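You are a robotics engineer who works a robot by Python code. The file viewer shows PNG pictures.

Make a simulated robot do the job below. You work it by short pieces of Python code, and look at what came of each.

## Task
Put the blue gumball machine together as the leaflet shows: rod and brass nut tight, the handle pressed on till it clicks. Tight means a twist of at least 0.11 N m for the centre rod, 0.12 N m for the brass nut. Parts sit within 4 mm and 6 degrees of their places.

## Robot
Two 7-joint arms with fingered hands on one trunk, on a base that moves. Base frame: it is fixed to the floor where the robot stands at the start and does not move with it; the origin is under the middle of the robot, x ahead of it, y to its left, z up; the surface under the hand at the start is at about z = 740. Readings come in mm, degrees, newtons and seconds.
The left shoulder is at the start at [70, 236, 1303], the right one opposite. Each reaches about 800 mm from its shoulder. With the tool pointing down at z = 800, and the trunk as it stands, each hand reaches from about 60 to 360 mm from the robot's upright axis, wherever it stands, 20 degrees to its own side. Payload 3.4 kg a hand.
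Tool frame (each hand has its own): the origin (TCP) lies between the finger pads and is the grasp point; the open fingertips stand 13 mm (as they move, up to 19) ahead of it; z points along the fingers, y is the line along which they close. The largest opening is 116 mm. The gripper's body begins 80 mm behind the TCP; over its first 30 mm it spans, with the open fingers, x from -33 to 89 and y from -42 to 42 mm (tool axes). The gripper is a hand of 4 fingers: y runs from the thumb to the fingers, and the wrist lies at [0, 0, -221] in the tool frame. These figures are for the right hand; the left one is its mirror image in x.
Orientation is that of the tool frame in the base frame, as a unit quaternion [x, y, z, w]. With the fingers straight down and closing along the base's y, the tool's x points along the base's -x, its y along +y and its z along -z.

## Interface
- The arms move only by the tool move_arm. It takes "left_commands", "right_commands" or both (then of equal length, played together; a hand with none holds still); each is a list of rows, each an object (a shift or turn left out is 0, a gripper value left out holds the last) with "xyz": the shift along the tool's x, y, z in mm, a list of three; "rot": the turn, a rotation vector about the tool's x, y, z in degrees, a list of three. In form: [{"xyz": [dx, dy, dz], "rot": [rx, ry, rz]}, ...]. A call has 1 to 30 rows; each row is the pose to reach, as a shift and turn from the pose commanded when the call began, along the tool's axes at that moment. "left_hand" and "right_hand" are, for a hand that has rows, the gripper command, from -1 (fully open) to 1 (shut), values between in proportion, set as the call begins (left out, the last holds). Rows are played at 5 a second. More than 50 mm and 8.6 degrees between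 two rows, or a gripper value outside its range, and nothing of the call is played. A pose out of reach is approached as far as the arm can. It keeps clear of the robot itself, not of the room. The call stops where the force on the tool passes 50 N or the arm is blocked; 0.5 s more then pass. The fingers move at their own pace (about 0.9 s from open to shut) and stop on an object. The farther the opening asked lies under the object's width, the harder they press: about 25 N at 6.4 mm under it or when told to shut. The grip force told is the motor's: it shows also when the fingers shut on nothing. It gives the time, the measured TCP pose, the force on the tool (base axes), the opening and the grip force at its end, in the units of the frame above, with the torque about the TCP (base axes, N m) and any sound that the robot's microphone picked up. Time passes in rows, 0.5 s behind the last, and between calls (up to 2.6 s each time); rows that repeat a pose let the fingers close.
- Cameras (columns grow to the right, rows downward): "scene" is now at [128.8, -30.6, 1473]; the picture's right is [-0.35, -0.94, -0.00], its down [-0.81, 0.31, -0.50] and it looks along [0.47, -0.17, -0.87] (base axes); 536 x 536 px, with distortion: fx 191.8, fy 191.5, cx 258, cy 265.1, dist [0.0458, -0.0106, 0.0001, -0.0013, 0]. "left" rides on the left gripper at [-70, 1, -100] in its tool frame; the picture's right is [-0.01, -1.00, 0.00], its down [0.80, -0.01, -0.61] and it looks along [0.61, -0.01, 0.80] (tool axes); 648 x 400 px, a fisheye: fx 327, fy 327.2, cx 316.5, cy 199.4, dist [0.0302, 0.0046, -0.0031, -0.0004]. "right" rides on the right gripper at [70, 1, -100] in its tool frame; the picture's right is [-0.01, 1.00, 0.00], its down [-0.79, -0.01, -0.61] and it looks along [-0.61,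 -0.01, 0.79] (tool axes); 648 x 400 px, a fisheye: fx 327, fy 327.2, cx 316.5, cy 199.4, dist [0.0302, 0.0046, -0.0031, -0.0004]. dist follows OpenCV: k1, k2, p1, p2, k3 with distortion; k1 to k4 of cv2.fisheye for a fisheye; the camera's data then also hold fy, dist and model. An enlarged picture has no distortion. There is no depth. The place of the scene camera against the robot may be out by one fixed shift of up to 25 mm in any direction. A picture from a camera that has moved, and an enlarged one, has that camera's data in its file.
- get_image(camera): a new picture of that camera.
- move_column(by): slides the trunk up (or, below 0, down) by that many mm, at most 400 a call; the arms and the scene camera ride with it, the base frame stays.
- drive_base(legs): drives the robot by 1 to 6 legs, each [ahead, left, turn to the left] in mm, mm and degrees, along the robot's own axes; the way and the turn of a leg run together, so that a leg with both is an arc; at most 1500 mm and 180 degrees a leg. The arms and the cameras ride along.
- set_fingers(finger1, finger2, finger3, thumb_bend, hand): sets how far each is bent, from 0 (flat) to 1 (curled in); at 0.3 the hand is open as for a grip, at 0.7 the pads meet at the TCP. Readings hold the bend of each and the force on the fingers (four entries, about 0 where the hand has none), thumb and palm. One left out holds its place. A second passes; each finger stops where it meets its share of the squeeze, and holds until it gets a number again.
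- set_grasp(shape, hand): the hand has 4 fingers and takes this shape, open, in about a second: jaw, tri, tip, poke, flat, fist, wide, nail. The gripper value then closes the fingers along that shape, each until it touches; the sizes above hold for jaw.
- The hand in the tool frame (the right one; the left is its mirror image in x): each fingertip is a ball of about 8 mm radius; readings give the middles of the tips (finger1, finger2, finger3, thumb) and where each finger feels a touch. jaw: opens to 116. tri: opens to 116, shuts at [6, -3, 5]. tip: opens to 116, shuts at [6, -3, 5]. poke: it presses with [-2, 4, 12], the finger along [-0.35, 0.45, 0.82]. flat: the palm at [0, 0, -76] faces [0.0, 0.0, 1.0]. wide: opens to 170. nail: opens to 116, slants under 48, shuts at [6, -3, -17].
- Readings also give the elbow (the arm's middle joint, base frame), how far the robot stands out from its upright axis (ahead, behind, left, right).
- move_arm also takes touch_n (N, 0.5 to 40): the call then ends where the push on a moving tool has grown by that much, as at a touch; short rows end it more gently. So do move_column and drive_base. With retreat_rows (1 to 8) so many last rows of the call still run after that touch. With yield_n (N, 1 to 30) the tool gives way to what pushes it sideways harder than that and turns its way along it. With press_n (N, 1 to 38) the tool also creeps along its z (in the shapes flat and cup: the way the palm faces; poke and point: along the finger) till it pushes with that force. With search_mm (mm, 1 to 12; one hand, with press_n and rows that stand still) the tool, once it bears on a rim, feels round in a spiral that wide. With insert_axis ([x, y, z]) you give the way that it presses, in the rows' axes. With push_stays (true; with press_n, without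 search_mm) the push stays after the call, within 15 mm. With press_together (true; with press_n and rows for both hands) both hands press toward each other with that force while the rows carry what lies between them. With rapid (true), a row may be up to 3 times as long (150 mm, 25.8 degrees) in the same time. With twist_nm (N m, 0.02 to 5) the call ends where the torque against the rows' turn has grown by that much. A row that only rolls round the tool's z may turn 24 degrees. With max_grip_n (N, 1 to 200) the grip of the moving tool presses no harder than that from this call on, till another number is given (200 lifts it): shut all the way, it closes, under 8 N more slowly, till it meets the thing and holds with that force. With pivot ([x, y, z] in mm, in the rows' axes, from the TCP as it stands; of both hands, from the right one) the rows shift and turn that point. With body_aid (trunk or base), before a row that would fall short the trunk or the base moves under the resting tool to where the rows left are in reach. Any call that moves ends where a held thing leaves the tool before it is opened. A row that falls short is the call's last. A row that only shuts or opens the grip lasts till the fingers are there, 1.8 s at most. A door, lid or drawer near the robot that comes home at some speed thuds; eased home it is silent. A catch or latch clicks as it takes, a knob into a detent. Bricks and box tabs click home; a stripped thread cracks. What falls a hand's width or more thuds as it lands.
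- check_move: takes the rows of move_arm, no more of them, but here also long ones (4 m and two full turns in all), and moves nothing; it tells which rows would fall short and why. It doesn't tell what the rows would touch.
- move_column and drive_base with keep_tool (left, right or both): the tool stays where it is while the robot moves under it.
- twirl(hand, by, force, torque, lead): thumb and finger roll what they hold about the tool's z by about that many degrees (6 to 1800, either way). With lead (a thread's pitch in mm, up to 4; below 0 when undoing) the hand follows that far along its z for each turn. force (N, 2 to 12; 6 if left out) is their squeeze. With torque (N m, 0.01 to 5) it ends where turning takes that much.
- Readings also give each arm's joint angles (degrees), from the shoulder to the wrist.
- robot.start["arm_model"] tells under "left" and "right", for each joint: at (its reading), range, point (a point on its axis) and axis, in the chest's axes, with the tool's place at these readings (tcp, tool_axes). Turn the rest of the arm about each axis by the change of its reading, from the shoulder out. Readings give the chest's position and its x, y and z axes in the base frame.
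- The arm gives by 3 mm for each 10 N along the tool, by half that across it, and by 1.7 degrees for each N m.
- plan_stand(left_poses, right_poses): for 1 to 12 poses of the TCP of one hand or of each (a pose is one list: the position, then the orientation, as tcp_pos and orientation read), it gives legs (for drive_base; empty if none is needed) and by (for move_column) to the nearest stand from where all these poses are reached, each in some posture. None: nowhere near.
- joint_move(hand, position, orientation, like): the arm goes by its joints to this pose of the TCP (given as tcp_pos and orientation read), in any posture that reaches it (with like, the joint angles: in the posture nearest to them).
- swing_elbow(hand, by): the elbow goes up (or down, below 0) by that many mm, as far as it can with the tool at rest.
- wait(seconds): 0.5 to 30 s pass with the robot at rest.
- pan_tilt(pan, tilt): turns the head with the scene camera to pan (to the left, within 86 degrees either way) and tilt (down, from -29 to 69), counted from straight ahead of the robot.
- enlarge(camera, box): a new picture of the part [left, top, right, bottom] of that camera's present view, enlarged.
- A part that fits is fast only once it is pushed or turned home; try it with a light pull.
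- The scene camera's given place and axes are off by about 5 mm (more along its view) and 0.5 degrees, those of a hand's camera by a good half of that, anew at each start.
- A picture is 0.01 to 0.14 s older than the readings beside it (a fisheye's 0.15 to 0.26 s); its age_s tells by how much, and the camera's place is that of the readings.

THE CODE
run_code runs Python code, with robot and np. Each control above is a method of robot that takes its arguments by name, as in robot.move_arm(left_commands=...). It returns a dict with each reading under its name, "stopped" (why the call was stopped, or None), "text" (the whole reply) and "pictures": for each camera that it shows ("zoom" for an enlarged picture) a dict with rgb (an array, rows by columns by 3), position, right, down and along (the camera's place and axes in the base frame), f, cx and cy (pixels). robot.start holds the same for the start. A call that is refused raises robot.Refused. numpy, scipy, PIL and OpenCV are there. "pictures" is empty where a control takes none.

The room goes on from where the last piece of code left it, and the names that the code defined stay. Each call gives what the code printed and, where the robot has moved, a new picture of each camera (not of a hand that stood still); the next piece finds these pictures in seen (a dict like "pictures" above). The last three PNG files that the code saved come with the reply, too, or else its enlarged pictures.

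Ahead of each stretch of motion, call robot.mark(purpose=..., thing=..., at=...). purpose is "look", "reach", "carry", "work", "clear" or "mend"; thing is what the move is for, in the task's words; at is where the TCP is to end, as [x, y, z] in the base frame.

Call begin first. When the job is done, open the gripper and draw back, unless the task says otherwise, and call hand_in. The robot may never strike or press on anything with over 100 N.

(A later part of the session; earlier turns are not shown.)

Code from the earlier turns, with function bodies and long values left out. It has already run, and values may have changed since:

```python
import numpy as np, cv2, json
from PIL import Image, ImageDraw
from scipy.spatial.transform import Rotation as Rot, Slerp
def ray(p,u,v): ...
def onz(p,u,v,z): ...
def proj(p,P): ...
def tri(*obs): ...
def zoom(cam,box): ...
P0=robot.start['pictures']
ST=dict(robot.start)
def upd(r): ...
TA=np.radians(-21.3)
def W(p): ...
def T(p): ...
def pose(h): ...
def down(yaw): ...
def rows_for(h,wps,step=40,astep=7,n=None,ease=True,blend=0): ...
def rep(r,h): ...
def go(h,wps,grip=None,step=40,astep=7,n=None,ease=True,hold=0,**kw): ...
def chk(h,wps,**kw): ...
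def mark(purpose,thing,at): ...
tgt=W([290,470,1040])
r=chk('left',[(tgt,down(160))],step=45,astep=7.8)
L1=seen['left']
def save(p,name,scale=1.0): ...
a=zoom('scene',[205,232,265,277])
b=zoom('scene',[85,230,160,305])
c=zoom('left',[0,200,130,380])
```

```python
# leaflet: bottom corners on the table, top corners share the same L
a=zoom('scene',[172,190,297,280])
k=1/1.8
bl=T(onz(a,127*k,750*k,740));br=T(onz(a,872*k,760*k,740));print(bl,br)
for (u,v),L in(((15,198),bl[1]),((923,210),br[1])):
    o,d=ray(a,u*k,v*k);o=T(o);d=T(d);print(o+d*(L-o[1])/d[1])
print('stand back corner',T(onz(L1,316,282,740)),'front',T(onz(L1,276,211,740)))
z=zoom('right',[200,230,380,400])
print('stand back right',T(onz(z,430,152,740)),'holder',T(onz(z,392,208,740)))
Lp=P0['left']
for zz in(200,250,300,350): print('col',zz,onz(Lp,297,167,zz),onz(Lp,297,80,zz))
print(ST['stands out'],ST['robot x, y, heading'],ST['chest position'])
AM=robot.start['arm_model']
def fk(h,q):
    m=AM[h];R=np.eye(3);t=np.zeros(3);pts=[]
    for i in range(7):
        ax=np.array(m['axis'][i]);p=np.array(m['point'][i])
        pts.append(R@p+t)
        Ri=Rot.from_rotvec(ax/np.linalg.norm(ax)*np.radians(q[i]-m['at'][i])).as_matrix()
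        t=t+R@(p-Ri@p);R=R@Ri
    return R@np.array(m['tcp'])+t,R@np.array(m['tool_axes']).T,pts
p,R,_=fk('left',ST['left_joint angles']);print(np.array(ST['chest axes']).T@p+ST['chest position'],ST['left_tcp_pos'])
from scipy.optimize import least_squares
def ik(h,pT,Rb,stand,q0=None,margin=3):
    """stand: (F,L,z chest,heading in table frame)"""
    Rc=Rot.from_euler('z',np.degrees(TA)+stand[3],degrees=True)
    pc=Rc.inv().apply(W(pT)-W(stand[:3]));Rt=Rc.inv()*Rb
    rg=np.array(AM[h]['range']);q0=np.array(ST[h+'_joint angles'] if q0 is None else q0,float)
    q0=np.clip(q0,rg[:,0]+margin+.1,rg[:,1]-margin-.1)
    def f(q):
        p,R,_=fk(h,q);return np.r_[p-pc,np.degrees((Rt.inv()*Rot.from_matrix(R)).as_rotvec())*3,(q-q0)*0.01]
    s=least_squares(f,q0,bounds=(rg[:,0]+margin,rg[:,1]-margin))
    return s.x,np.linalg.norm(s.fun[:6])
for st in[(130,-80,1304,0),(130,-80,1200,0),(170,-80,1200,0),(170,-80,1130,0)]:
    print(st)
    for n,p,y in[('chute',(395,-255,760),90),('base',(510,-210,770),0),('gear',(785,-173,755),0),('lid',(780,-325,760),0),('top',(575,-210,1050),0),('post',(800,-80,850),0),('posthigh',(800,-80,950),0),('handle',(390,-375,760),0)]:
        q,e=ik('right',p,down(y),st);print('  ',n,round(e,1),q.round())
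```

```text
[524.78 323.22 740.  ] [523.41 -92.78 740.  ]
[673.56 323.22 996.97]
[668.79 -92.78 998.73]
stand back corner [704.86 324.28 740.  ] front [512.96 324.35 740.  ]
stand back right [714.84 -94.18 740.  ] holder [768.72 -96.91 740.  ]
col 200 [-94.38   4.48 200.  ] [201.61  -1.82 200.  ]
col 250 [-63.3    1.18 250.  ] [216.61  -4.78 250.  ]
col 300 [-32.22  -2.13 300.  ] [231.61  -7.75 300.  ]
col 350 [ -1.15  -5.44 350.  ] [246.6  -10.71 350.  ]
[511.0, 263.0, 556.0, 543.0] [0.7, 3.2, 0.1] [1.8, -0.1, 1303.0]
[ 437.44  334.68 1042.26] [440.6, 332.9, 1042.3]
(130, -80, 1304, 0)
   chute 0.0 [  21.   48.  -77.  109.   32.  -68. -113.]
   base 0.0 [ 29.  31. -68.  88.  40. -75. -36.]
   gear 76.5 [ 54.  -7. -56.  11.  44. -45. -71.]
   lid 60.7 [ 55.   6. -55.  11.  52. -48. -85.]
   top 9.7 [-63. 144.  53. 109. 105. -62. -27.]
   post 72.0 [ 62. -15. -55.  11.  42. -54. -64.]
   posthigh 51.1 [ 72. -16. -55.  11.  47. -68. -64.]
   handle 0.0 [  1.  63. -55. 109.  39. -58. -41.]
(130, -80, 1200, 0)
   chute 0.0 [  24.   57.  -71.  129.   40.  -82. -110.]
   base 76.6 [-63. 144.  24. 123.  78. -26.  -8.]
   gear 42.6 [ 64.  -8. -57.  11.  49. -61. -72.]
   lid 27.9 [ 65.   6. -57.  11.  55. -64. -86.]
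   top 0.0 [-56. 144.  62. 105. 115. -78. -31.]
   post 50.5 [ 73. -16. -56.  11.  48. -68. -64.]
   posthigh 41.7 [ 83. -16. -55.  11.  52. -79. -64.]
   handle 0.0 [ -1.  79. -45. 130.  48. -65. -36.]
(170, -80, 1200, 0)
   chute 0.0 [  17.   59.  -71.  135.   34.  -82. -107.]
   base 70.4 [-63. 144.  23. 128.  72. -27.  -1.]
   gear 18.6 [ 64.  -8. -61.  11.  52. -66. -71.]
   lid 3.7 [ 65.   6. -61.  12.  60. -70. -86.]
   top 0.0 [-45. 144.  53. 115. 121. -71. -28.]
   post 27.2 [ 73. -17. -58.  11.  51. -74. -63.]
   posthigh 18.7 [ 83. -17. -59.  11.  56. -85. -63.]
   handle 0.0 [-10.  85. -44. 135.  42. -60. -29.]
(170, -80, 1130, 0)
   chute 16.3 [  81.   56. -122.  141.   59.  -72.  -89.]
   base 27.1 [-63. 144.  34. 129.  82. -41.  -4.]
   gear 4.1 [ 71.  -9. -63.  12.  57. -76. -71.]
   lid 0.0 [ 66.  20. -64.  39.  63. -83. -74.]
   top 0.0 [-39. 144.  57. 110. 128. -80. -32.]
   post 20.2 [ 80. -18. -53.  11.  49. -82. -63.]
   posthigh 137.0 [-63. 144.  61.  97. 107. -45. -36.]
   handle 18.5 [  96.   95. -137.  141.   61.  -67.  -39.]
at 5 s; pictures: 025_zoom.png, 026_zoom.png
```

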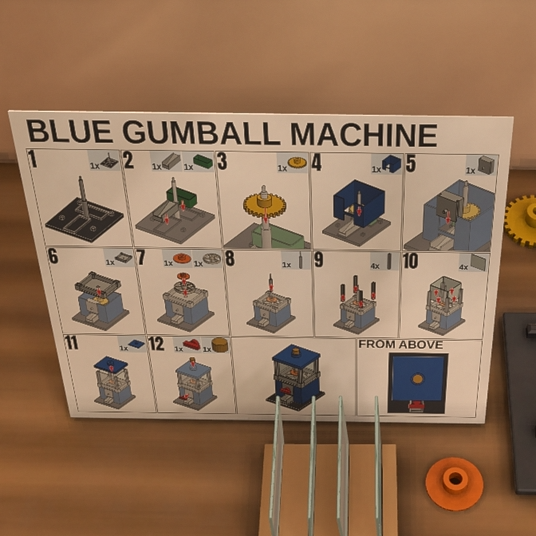

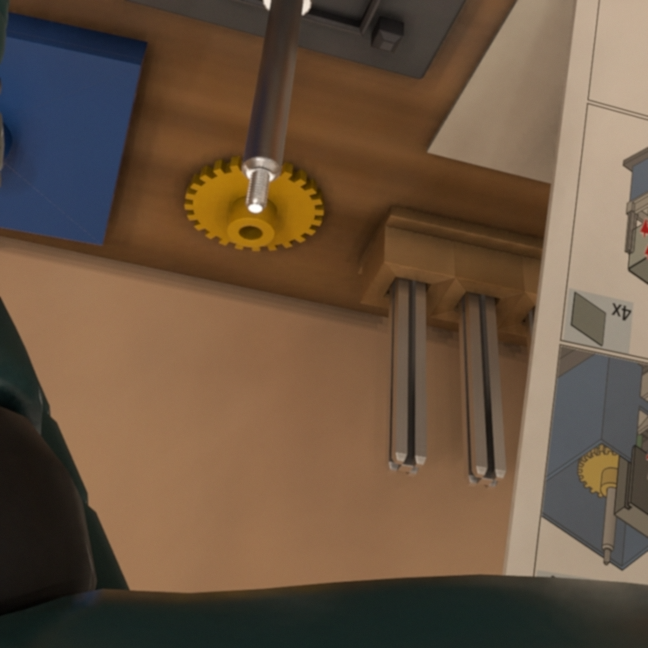

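```python
DB={}
def grid(p,name,scale=1.5,step=50,pts=None,gain=1.0):
    im=p['rgb'].astype(np.float32)
    if gain!=1: im=255*(im/255)**(1/gain)
    im=cv2.resize(np.clip(im,0,255).astype(np.uint8),None,fx=scale,fy=scale,interpolation=cv2.INTER_CUBIC)
    if pts is not None:
        for pl in pts:
            uv=(proj(p,[W(x) for x in pl])+0.5)*scale-0.5
            if len(uv)==1: cv2.drawMarker(im,tuple(int(round(x)) for x in uv[0]),(0,255,0),cv2.MARKER_CROSS,12,1)
            else: cv2.polylines(im,[np.round(uv*16).astype(np.int32)],False,(0,255,0),1,cv2.LINE_AA,4)
    Image.fromarray(im).save(name)
DB['r0_chute']=zoom('right',[228,0,348,120]);grid(DB['r0_chute'],'a.png',1.5,gain=1.2)
DB['s0_chute']=zoom('scene',[300,268,370,338]);grid(DB['s0_chute'],'b.png',2,gain=1.2)
DB['s0_base']=zoom('scene',[280,230,350,300]);grid(DB['s0_base'],'c.png',2,gain=1.4)
DB['r0_base']=zoom('right',[190,70,390,270])
DB['r0_handle']=zoom('right',[130,0,238,108])
DB['l0_chute']=zoom('left',[0,190,108,298])
DB['r0_box']=zoom('right',[40,30,230,220])
DB['r0_far']=zoom('right',[200,230,380,400])
DB['s0_far']=zoom('scene',[285,195,365,275])
DB['s0_left']=zoom('scene',[85,230,160,305])
DB['l0_left']=zoom('left',[370,60,560,250])
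DB['s0_glass']=zoom('scene',[222,250,292,320])
DB['s0_leaf']=zoom('scene',[172,190,297,280])
```

```text
at 5 s; pictures: a.png, b.png, c.png
```

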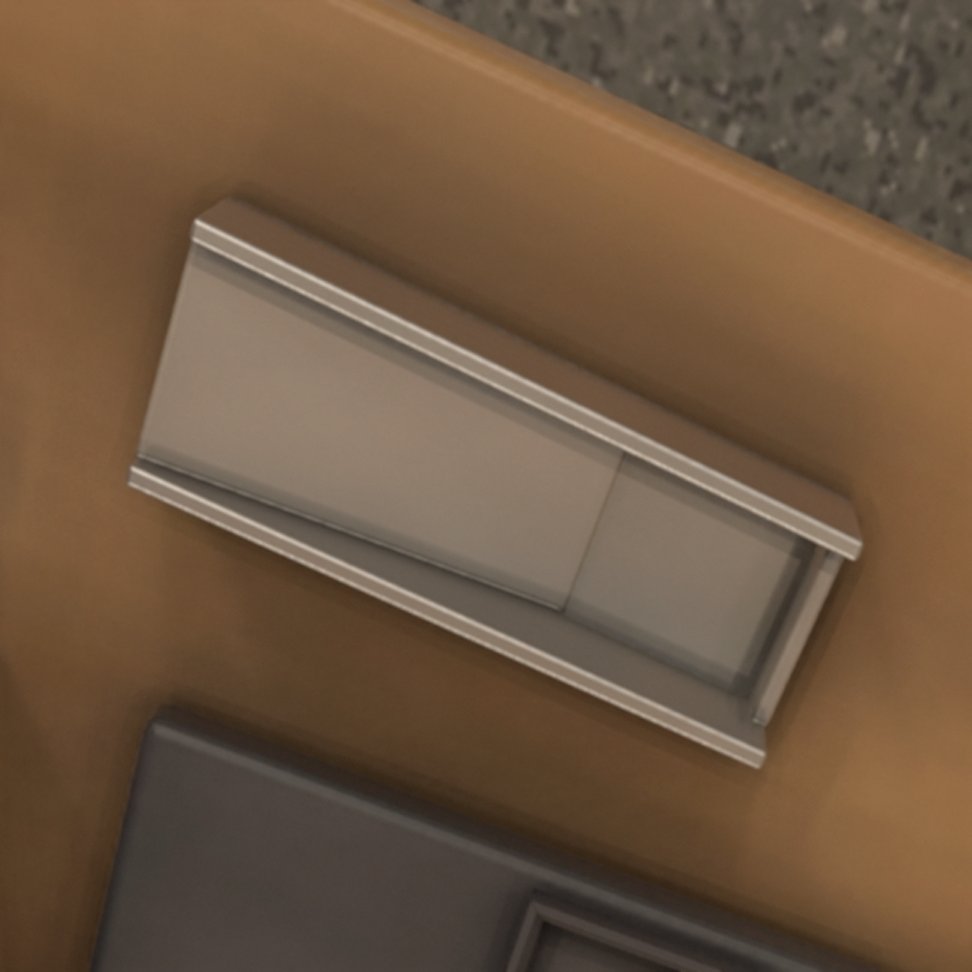

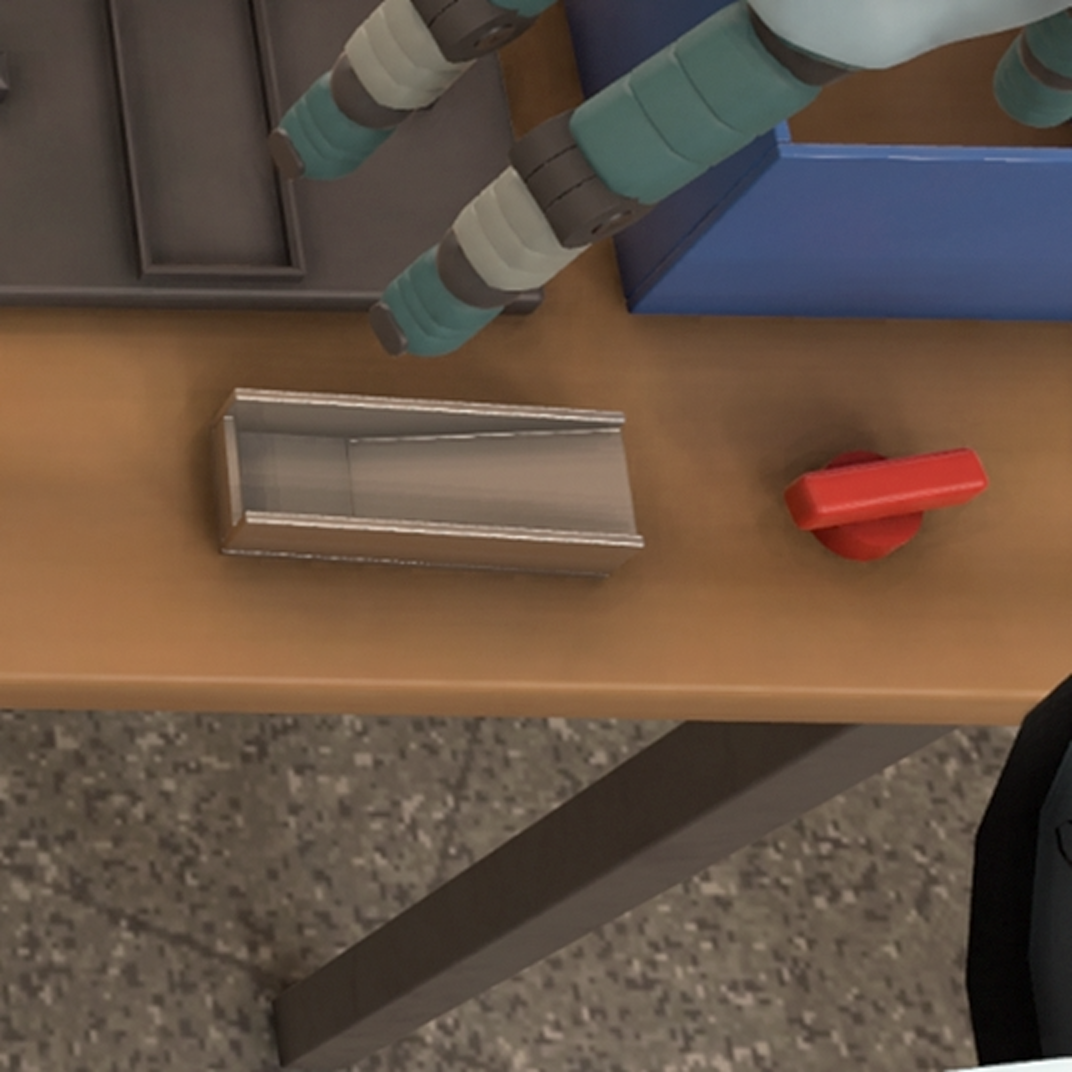

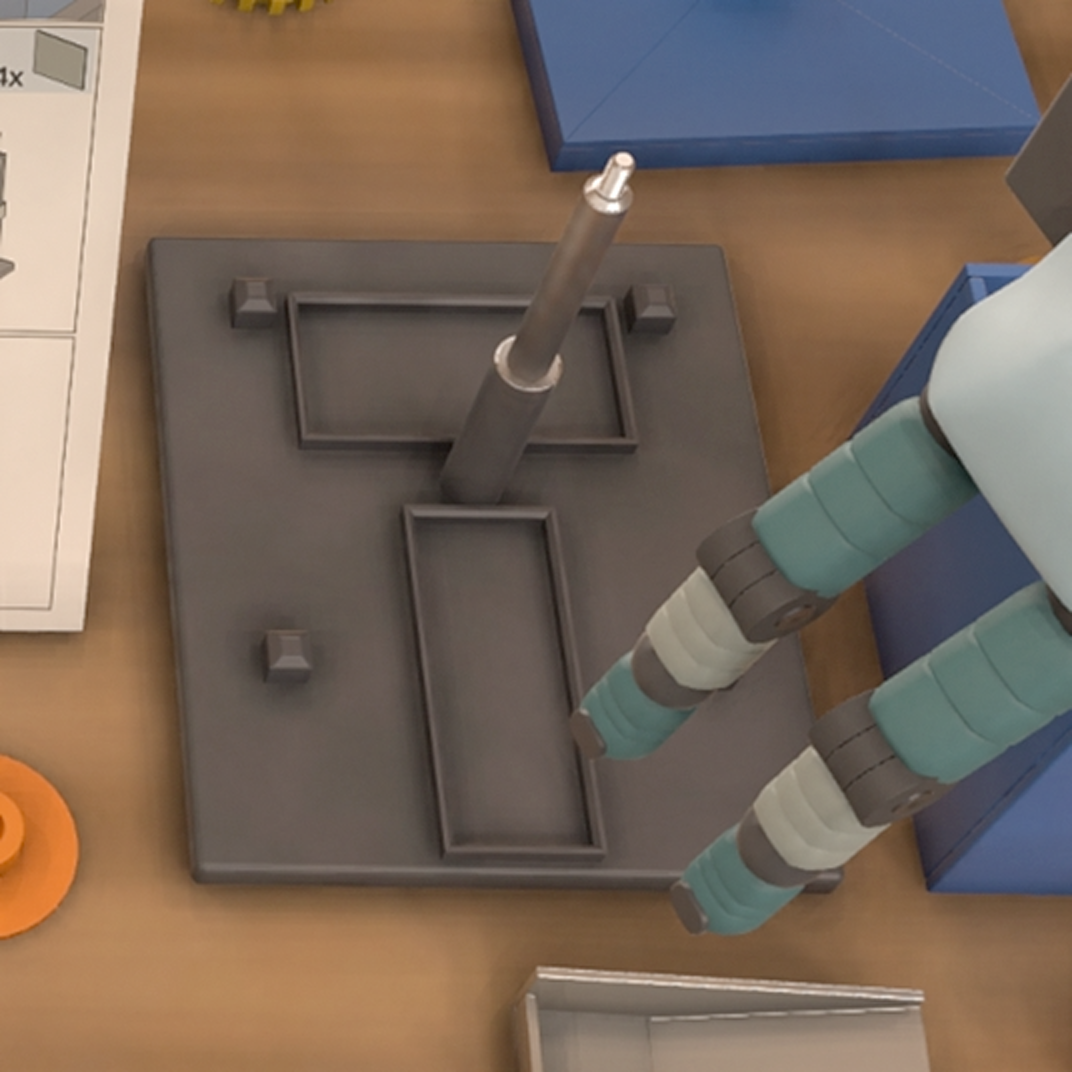

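```python
grid(DB['r0_base'],'a.png',1.6,gain=1.5)
grid(DB['l0_chute'],'b.png',1.6,gain=1.4)
grid(DB['s0_far'],'c.png',2,gain=1.3)
```

```text
at 5 s; pictures: a.png, b.png, c.png
```

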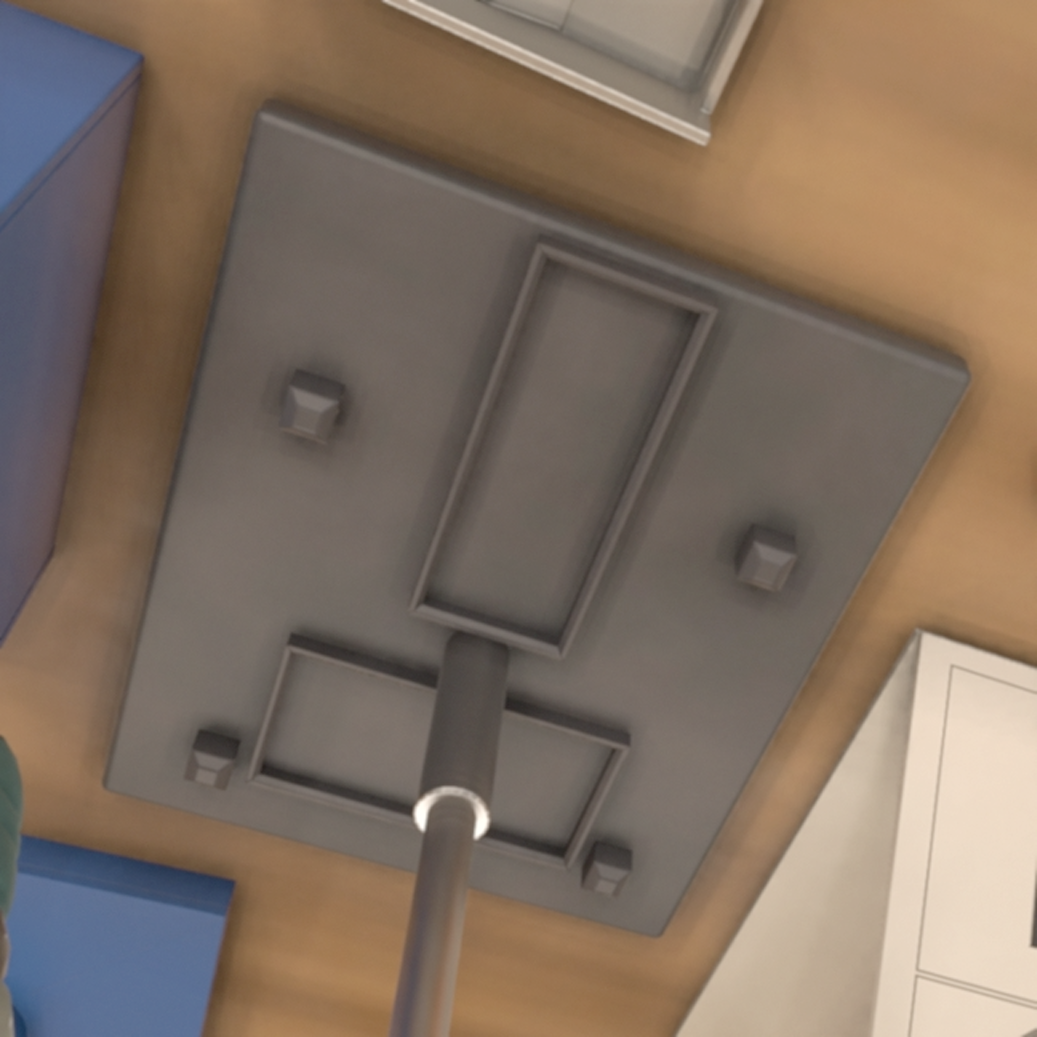

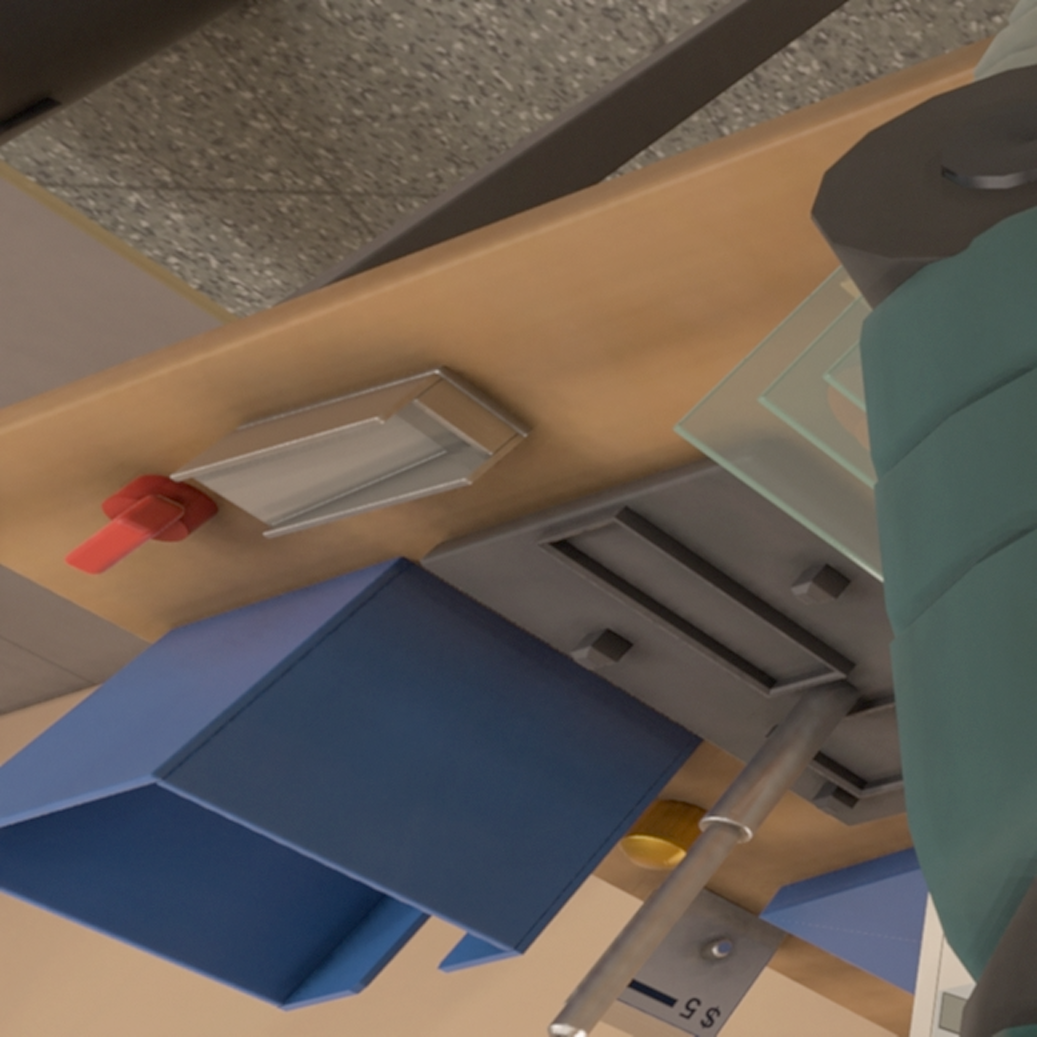

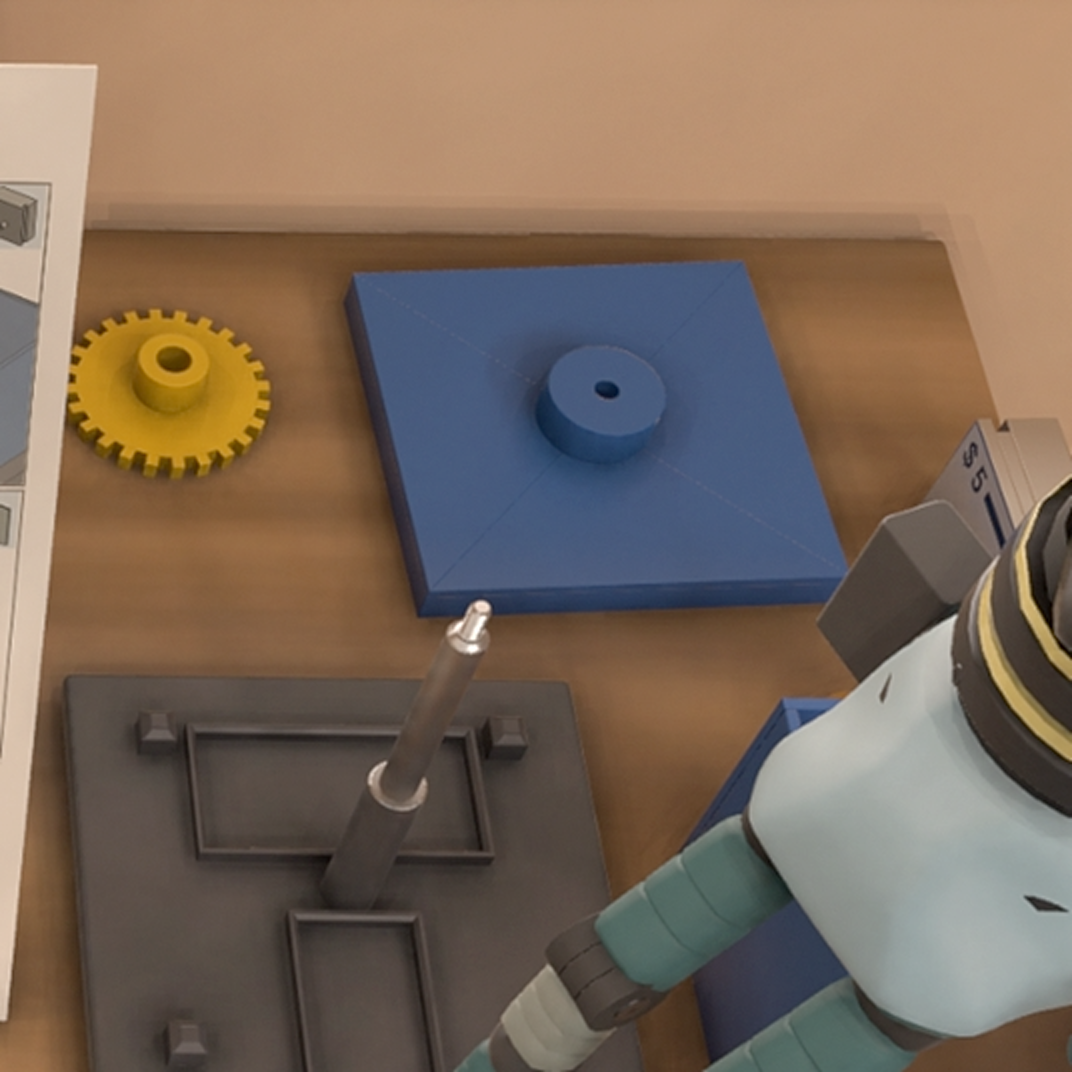

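```python
OBS=[]   # (picname, landmark, u, v)
META={}
def tag(name,cam,view,heading=None):
    META[name]=(cam,view,ST['robot x, y, heading'][2] if heading is None else heading)
for n in DB: tag(n,{'r':'right','l':'left','s':'scene'}[n[0]],n.split('_')[0],0.1)
def obs(name,scale,**kw):
    global OBS
    OBS=[o for o in OBS if not(o[0]==name and o[1] in kw)]
    for k,uv in kw.items():
        if uv is not None: OBS.append((name,k,(uv[0]+.5)/scale-.5,(uv[1]+.5)/scale-.5))
CAL={'right':np.zeros(6),'left':np.zeros(6),'scene':np.zeros(9)};VE={};LM={}
def corr(p,cam,heading,cal=None,ve=None):
    c=CAL[cam] if cal is None else cal
    M=np.stack([p['right'],p['down'],p['along']],1).astype(float)
    U,_,Vt=np.linalg.svd(M);M=U@Vt
    pos=np.array(p['position'],float)+M@c[:3]
    if cam=='scene': pos=pos+Rot.from_euler('z',heading,degrees=True).apply(c[6:9])
    rv=c[3:6].copy()
    if ve is not None: pos=pos+ve[:3];rv=rv+ve[3:]
    M=M@Rot.from_rotvec(np.radians(rv)).as_matrix()
    q=dict(p);q.update(position=pos,right=M[:,0],down=M[:,1],along=M[:,2]);return q
def C(name):
    cam,view,hd=META[name];return corr(DB[name],cam,hd,ve=VE.get(view))
PRI={}  # landmark priors in table frame: name -> (vec, sigma vec)
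def ba(verbose=True,sv=(0.4,0.06),show=None):
    cnt={}
    for o in OBS: cnt.setdefault(o[1],set()).add(META[o[0]][1])
    lms=[k for k,v in cnt.items() if len(v)>=2 or k in PRI]
    ob=[o for o in OBS if o[1] in lms];views=sorted({META[o[0]][1] for o in ob});pics=sorted({o[0] for o in ob})
    X0=[]
    for k in lms:
        if k in LM: X0.append(W(LM[k]))
        elif len(cnt[k])>=2: X0.append(tri(*[(C(o[0]),o[2],o[3]) for o in ob if o[1]==k])[0])
        else: X0.append(W(PRI[k][0]))
    x0=np.r_[CAL['right'],CAL['left'],CAL['scene'],np.concatenate([VE.get(v,np.zeros(6)) for v in views]),np.ravel(X0)]
    sg=np.r_[[2,2,2,.25,.25,.25]*2,[3.5,3.5,5,.4,.4,.4,12,12,12],([sv[0]]*3+[sv[1]]*3)*len(views)]
    nv=len(sg);li={k:i for i,k in enumerate(lms)}
    byp={n:[o for o in ob if o[0]==n] for n in pics}
    def f(x,det=False):
        cal={'right':x[:6],'left':x[6:12],'scene':x[12:21]};X=x[nv:].reshape(-1,3);res=[x[:nv]/sg];d=[]
        for n in pics:
            cam,view,hd=META[n];i=21+6*views.index(view)
            q=corr(DB[n],cam,hd,cal[cam],x[i:i+6]);oo=byp[n]
            Xs=X[[li[o[1]] for o in oo]]
            e=proj(q,Xs)-np.array([o[2:] for o in oo])
            mm=np.linalg.norm(Xs-q['position'],axis=1)/q['f']
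            s=np.sqrt(1.0+(0.15/mm)**2)
            res.append((e/s[:,None]).ravel())
            if det: d+=[(n,o[1],ee) for o,ee,ss in zip(oo,e,s) if np.linalg.norm(ee)/ss>2.2]
        for k,(v,s) in PRI.items():
            if k in li: res.append((T(X[li[k]])-v)/np.array(s))
        return d if det else np.concatenate(res)
    s=least_squares(f,x0,loss='soft_l1',f_scale=2,max_nfev=25);x=s.x
    CAL.update(right=x[:6],left=x[6:12],scene=x[12:21])
    for i,v in enumerate(views): VE[v]=x[21+6*i:27+6*i]
    for k in lms: LM[k]=T(x[nv:].reshape(-1,3)[li[k]])
    if verbose:
        print('rms',np.sqrt(np.mean(s.fun**2)).round(2),CAL)
        print('out',f(x,True))
        for k in lms:
            if show is None or any(k.startswith(a) for a in show): print(' ',k,LM[k].round(1))
obs('s0_base',2,A_nl=(444,848),A_nr=(605,850),A_fl=(404,506),A_fr=(554,508),B_nl=(301,441),B_nr=(637,441),B_fl=(288,293),B_fr=(616,297),p_nl=(289,646),p_fl=(254,290),p_fr=(655,296),tip=(623,161),ring1=(528,364),ring2=(609,194),h_nl_bot=(927,890),h_fl_top=(966,264))
obs('r0_base',1.6,A_nr=(539,246),A_nl=(716,309),A_fr=(412,611),A_fl=(562,657),B_nr=(289,643),B_nl=(630,744),B_fr=(249,780),B_fl=(569,868),p_nr=(309,419),p_nl=(766,570),p_fr=(207,776),p_fl=(606,885),ring1=(452,814),h_nl_bot=(144,57))
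obs('r0_chute',1.5,c_nr=(196,220),c_fr=(129,485),c_nl=(862,545),c_fl=(759,767))
obs('s0_chute',2,c_fl=(237,389),c_fr=(624,412),c_nl=(246,522),c_nr=(643,546),h_nl_top=(780,155))
obs('l0_chute',1.6,A_nr=(541,543),A_nl=(618,520),A_fr=(770,694),A_fl=(846,678),p_nl=(805,590),p_nr=(585,657),ring1=(727,828),c_nr=(173,477),c_fr=(266,535),c_nl=(382,417),c_fl=(470,484),h_nl_top=(157,777),h_fl_top=(521,953),h_nl_bot=(404,558))
obs('r0_far',1,tip=(256,207),gear_top=(250,232),ring2=(262,168),lid_nl=(145,59))
obs('s0_far',2,gear_top=(174,358),lid_nl=(429,594))
ba()
```

```text
rms 0.68 {'right': array([ 0.37, -0.87,  0.52,  0.06,  0.09, -0.27]), 'left': array([ 0.06,  0.86, -0.14, -0.24, -0.06,  0.21]), 'scene': array([ 0.23, -0.23, -1.97, -0.53,  0.07, -0.2 , -4.03, -1.4 , 12.32])}
out [('l0_chute', 'p_nl', array([1.34, 4.74])), ('l0_chute', 'p_nr', array([0.61, 2.32])), ('l0_chute', 'c_fr', array([0.76, 2.38]))]
  A_nl [ 441.1 -188.4  762.7]
  A_nr [ 441.7 -231.   761.6]
  A_fl [ 547.1 -189.3  762.7]
  A_fr [ 546.7 -231.   762.8]
  B_nl [ 568.9 -161.8  761.8]
  B_nr [ 569.5 -258.6  761.9]
  B_fl [ 619.6 -162.4  762.7]
  B_fr [ 617.3 -258.3  765.7]
  p_nl [ 498.1 -151.3  768.3]
  p_fl [ 617.3 -151.3  767.8]
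  p_fr [ 616.7 -269.3  768.6]
  tip [ 556.5 -209.5  913.8]
  ring1 [ 557.4 -210.1  822.2]
  ring2 [ 556.3 -209.7  900. ]
  h_nl_bot [ 438.8 -323.5  744.8]
  h_fl_top [ 576.4 -323.2  844.1]
  p_nr [ 497.2 -268.5  769.5]
  c_nr [ 364.3 -302.8  771.2]
  c_fr [ 399.  -304.1  772.6]
  c_nl [ 369.6 -204.1  769.9]
  c_fl [ 404.2 -206.2  771.3]
  h_nl_top [ 439.4 -323.2  843. ]
  gear_top [ 780.6 -171.7  765.1]
  lid_nl [ 678.1 -252.7  757.6]
at 5 s; pictures: none, as the robot has not moved
```

```python
def stand():
    x,y,h=ST['robot x, y, heading'];p=T([x,y,0]);return np.array([p[0],p[1],ST['chest position'][2],h-np.degrees(TA)])
def leg_to(F,L,hd=0):
    x,y,h=ST['robot x, y, heading'];th=np.radians(np.degrees(TA)+hd-h)
    d=W([F,L,0])-[x,y,0]
    a=Rot.from_euler('z',-(np.radians(h)+th/2)).apply(d)/np.sinc(th/2/np.pi)
    return [float(a[0]),float(a[1]),float(np.degrees(th))]
lg=leg_to(130,-80);print(lg)
mark('reach','chute',W([394,-431,999]))
r=upd(robot.drive_base(legs=[lg]));rep(r,'right');rep(r,'left');print(stand(),ST['stands out'])
```

```text
[113.44518739116096, -106.63861125443024, -21.400000000000002]
[right] t=7.2 stop=None T=[ 394.64 -436.57  998.2 ] yaw=-0.5 zax=[-0.005, 0.003, -1.0] F=[-0.23 -0.52 -1.2 ] tq=[ 0.05 -0.   -0.01] gap=115.9 gf=0.0 ff=[0.1, 0.0, 0.1, 0.0, 0.1, 0.0] q=[-2.1, 125.7, -32.6, 143.4, 87.8, -41.6, -45.9]
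[left] t=7.2 stop=None T=[ 577.94  241.   1041.5 ] yaw=138.0 zax=[0.003, 0.004, -1.0] F=[ 0.35 -0.62  0.  ] tq=[0.03 0.   0.03] gap=116.0 gf=0.0 ff=[0.0, 0.0, 0.0, 0.0, 0.0, 0.0] q=[54.4, 69.9, -55.8, 109.2, -101.1, 93.8, 84.1]
[ 132.97  -86.4  1303.9    -0.7 ] [512.0, 263.0, 555.0, 545.0]
at 7 s; pictures: scene, right, left
```

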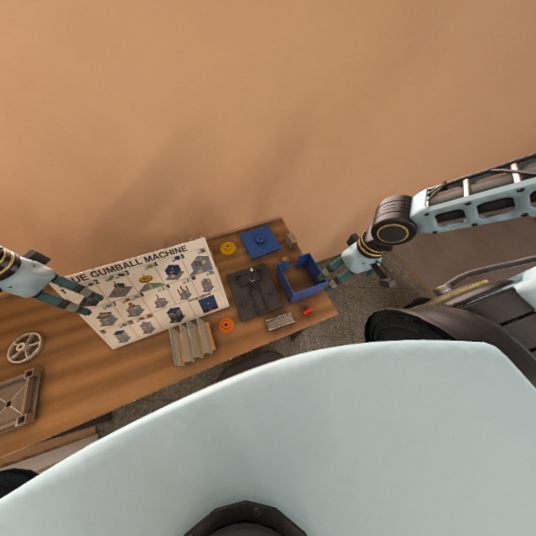

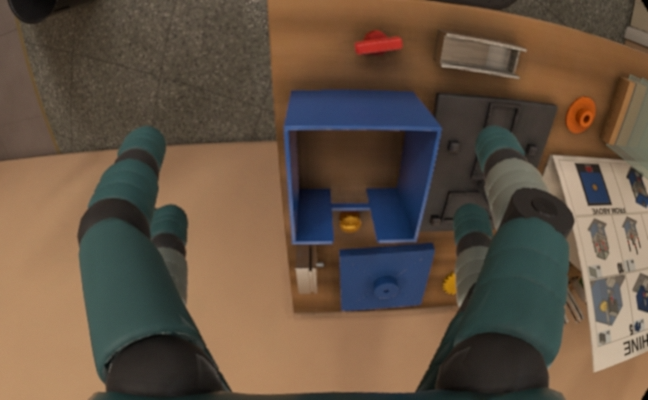

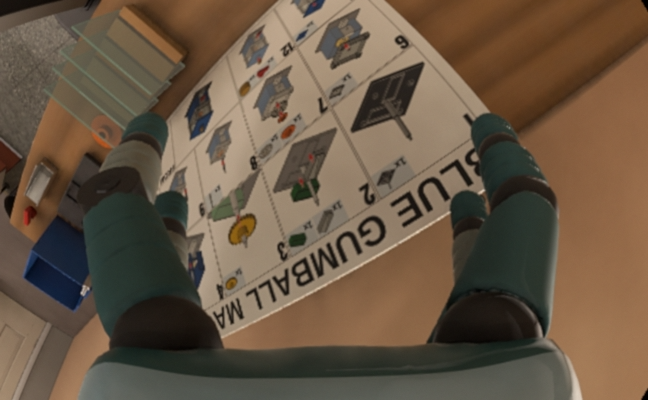

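```python
def zat(cam,name,pT,half,view=None,scale=None,fn=None,gain=1.3,pts=None):
    """enlarge around a table-frame point; half = half-size in base-picture pixels"""
    p=robot.get_image(camera=cam)['pictures'][cam]
    u,v=proj(corr(p,cam,ST['robot x, y, heading'][2]),W(pT))[0];H,Wd=p['rgb'].shape[:2]
    u=np.clip(u,half,Wd-half);v=np.clip(v,half,H-half)
    DB[name]=zoom(cam,[u-half,v-half,u+half,v+half]);tag(name,cam,view or name.split('_')[0])
    if fn: grid(C(name),fn,scale or (2 if cam=='scene' else 1.6),gain=gain,pts=pts)
    return DB[name]
allp=lambda:[[v] for v in LM.values()]
zat('scene','s1_base',[520,-220,790],38,fn='a.png',gain=1.4)
zat('scene','s1_right',[620,-380,790],42,fn='b.png',gain=1.3)
zat('right','r1_box',[540,-390,800],100,fn='c.png',gain=1.4)
zat('right','r1_chute',[420,-240,760],65)
zat('right','r1_far',[720,-370,760],75)
zat('right','r1_handle',[385,-378,760],54)
zat('left','l1_base',[480,-250,780],70)
zat('left','l1_glass',[450,50,800],85);
```

```text
at 7 s; pictures: a.png, b.png, c.png
```

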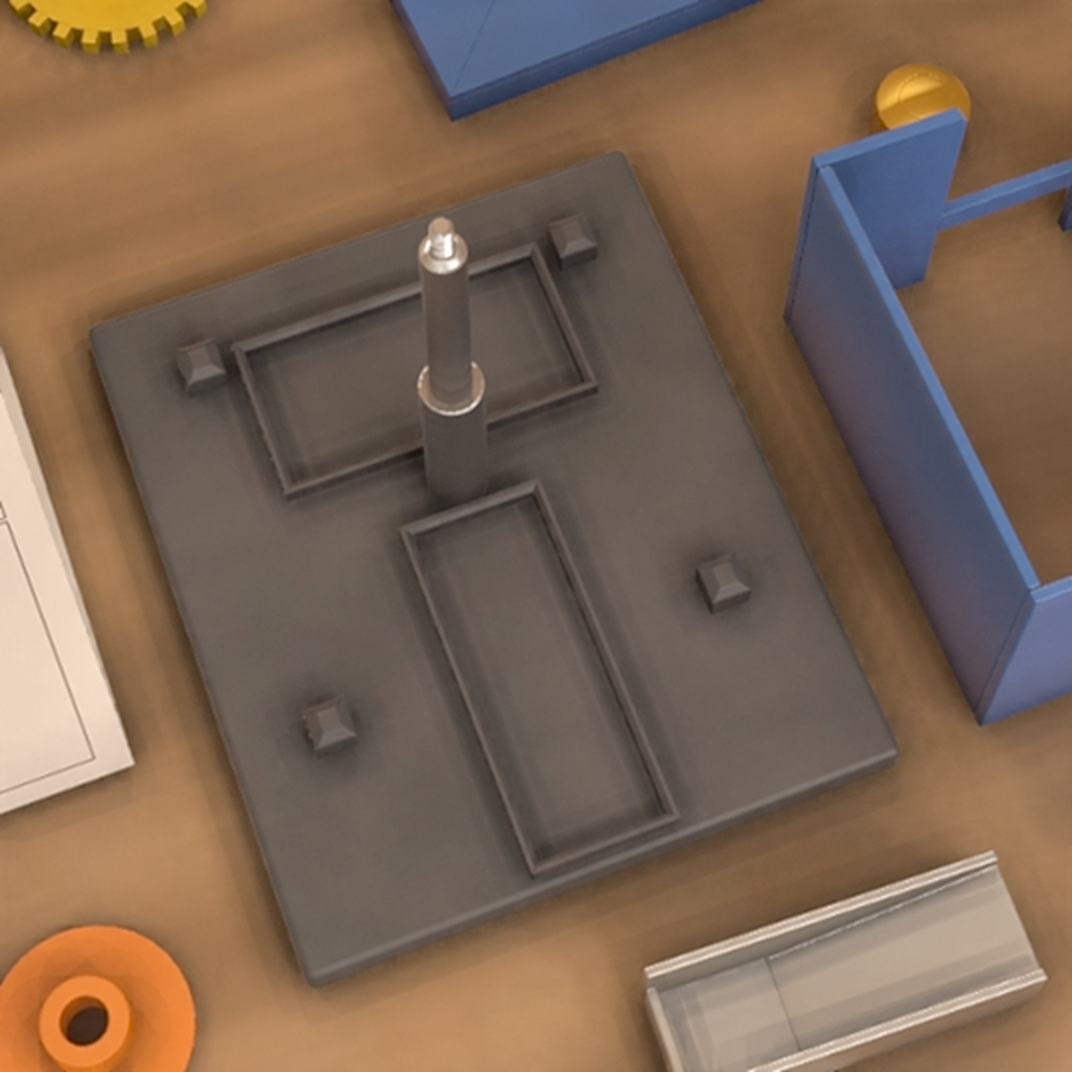

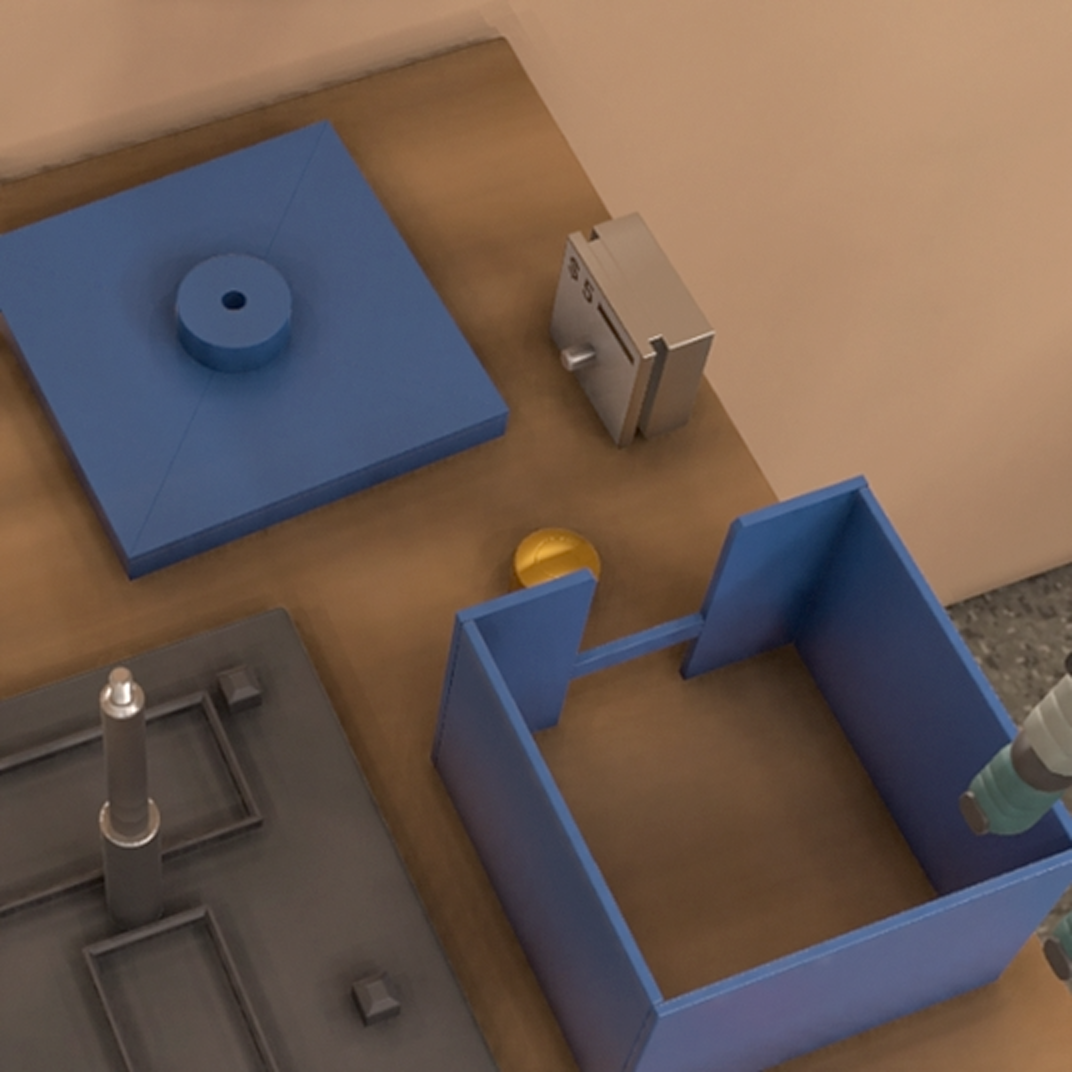

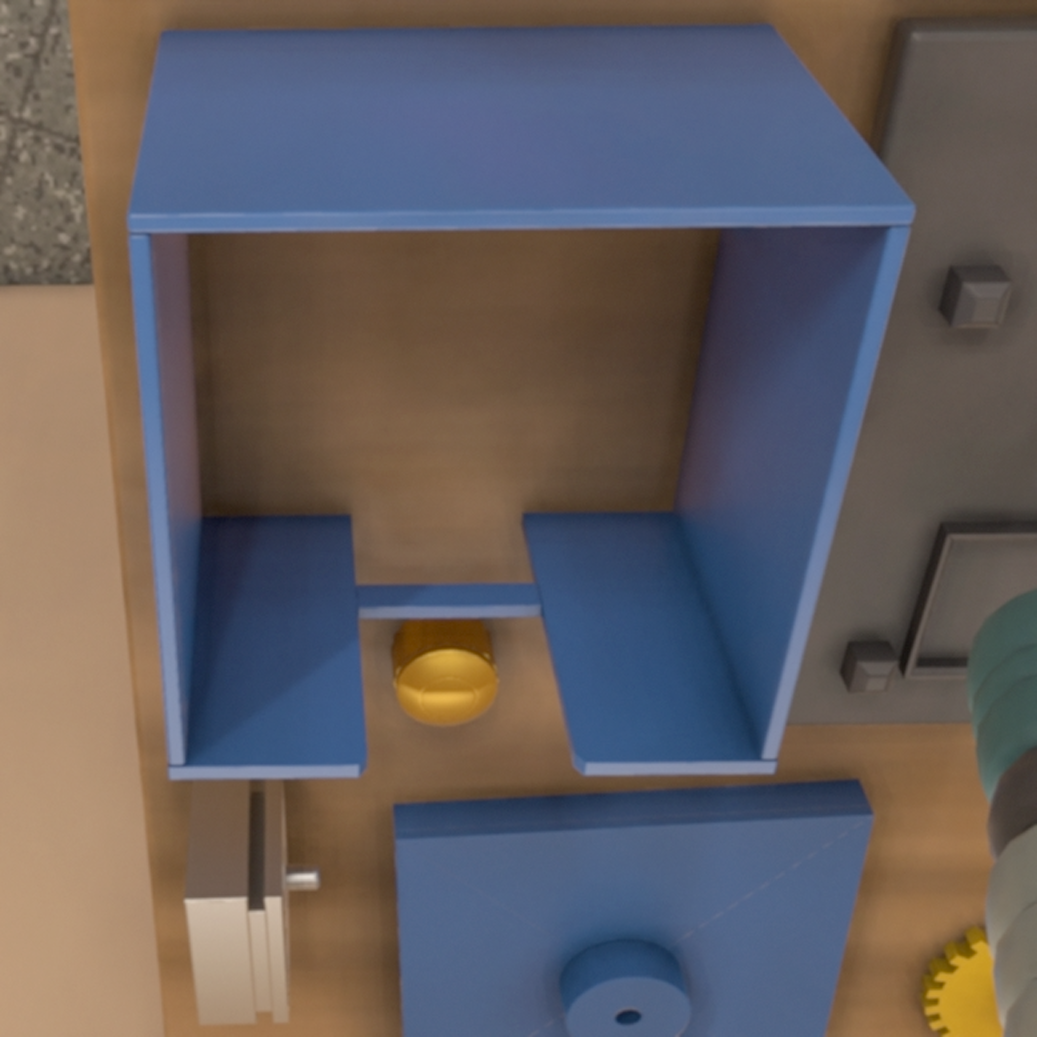

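```python
grid(C('r1_chute'),'a.png',1.6,gain=1.4);grid(C('r1_far'),'b.png',1.6,gain=1.4);grid(C('l1_glass'),'c.png',1.6,gain=1.3)
```

```text
at 7 s; pictures: a.png, b.png, c.png
```

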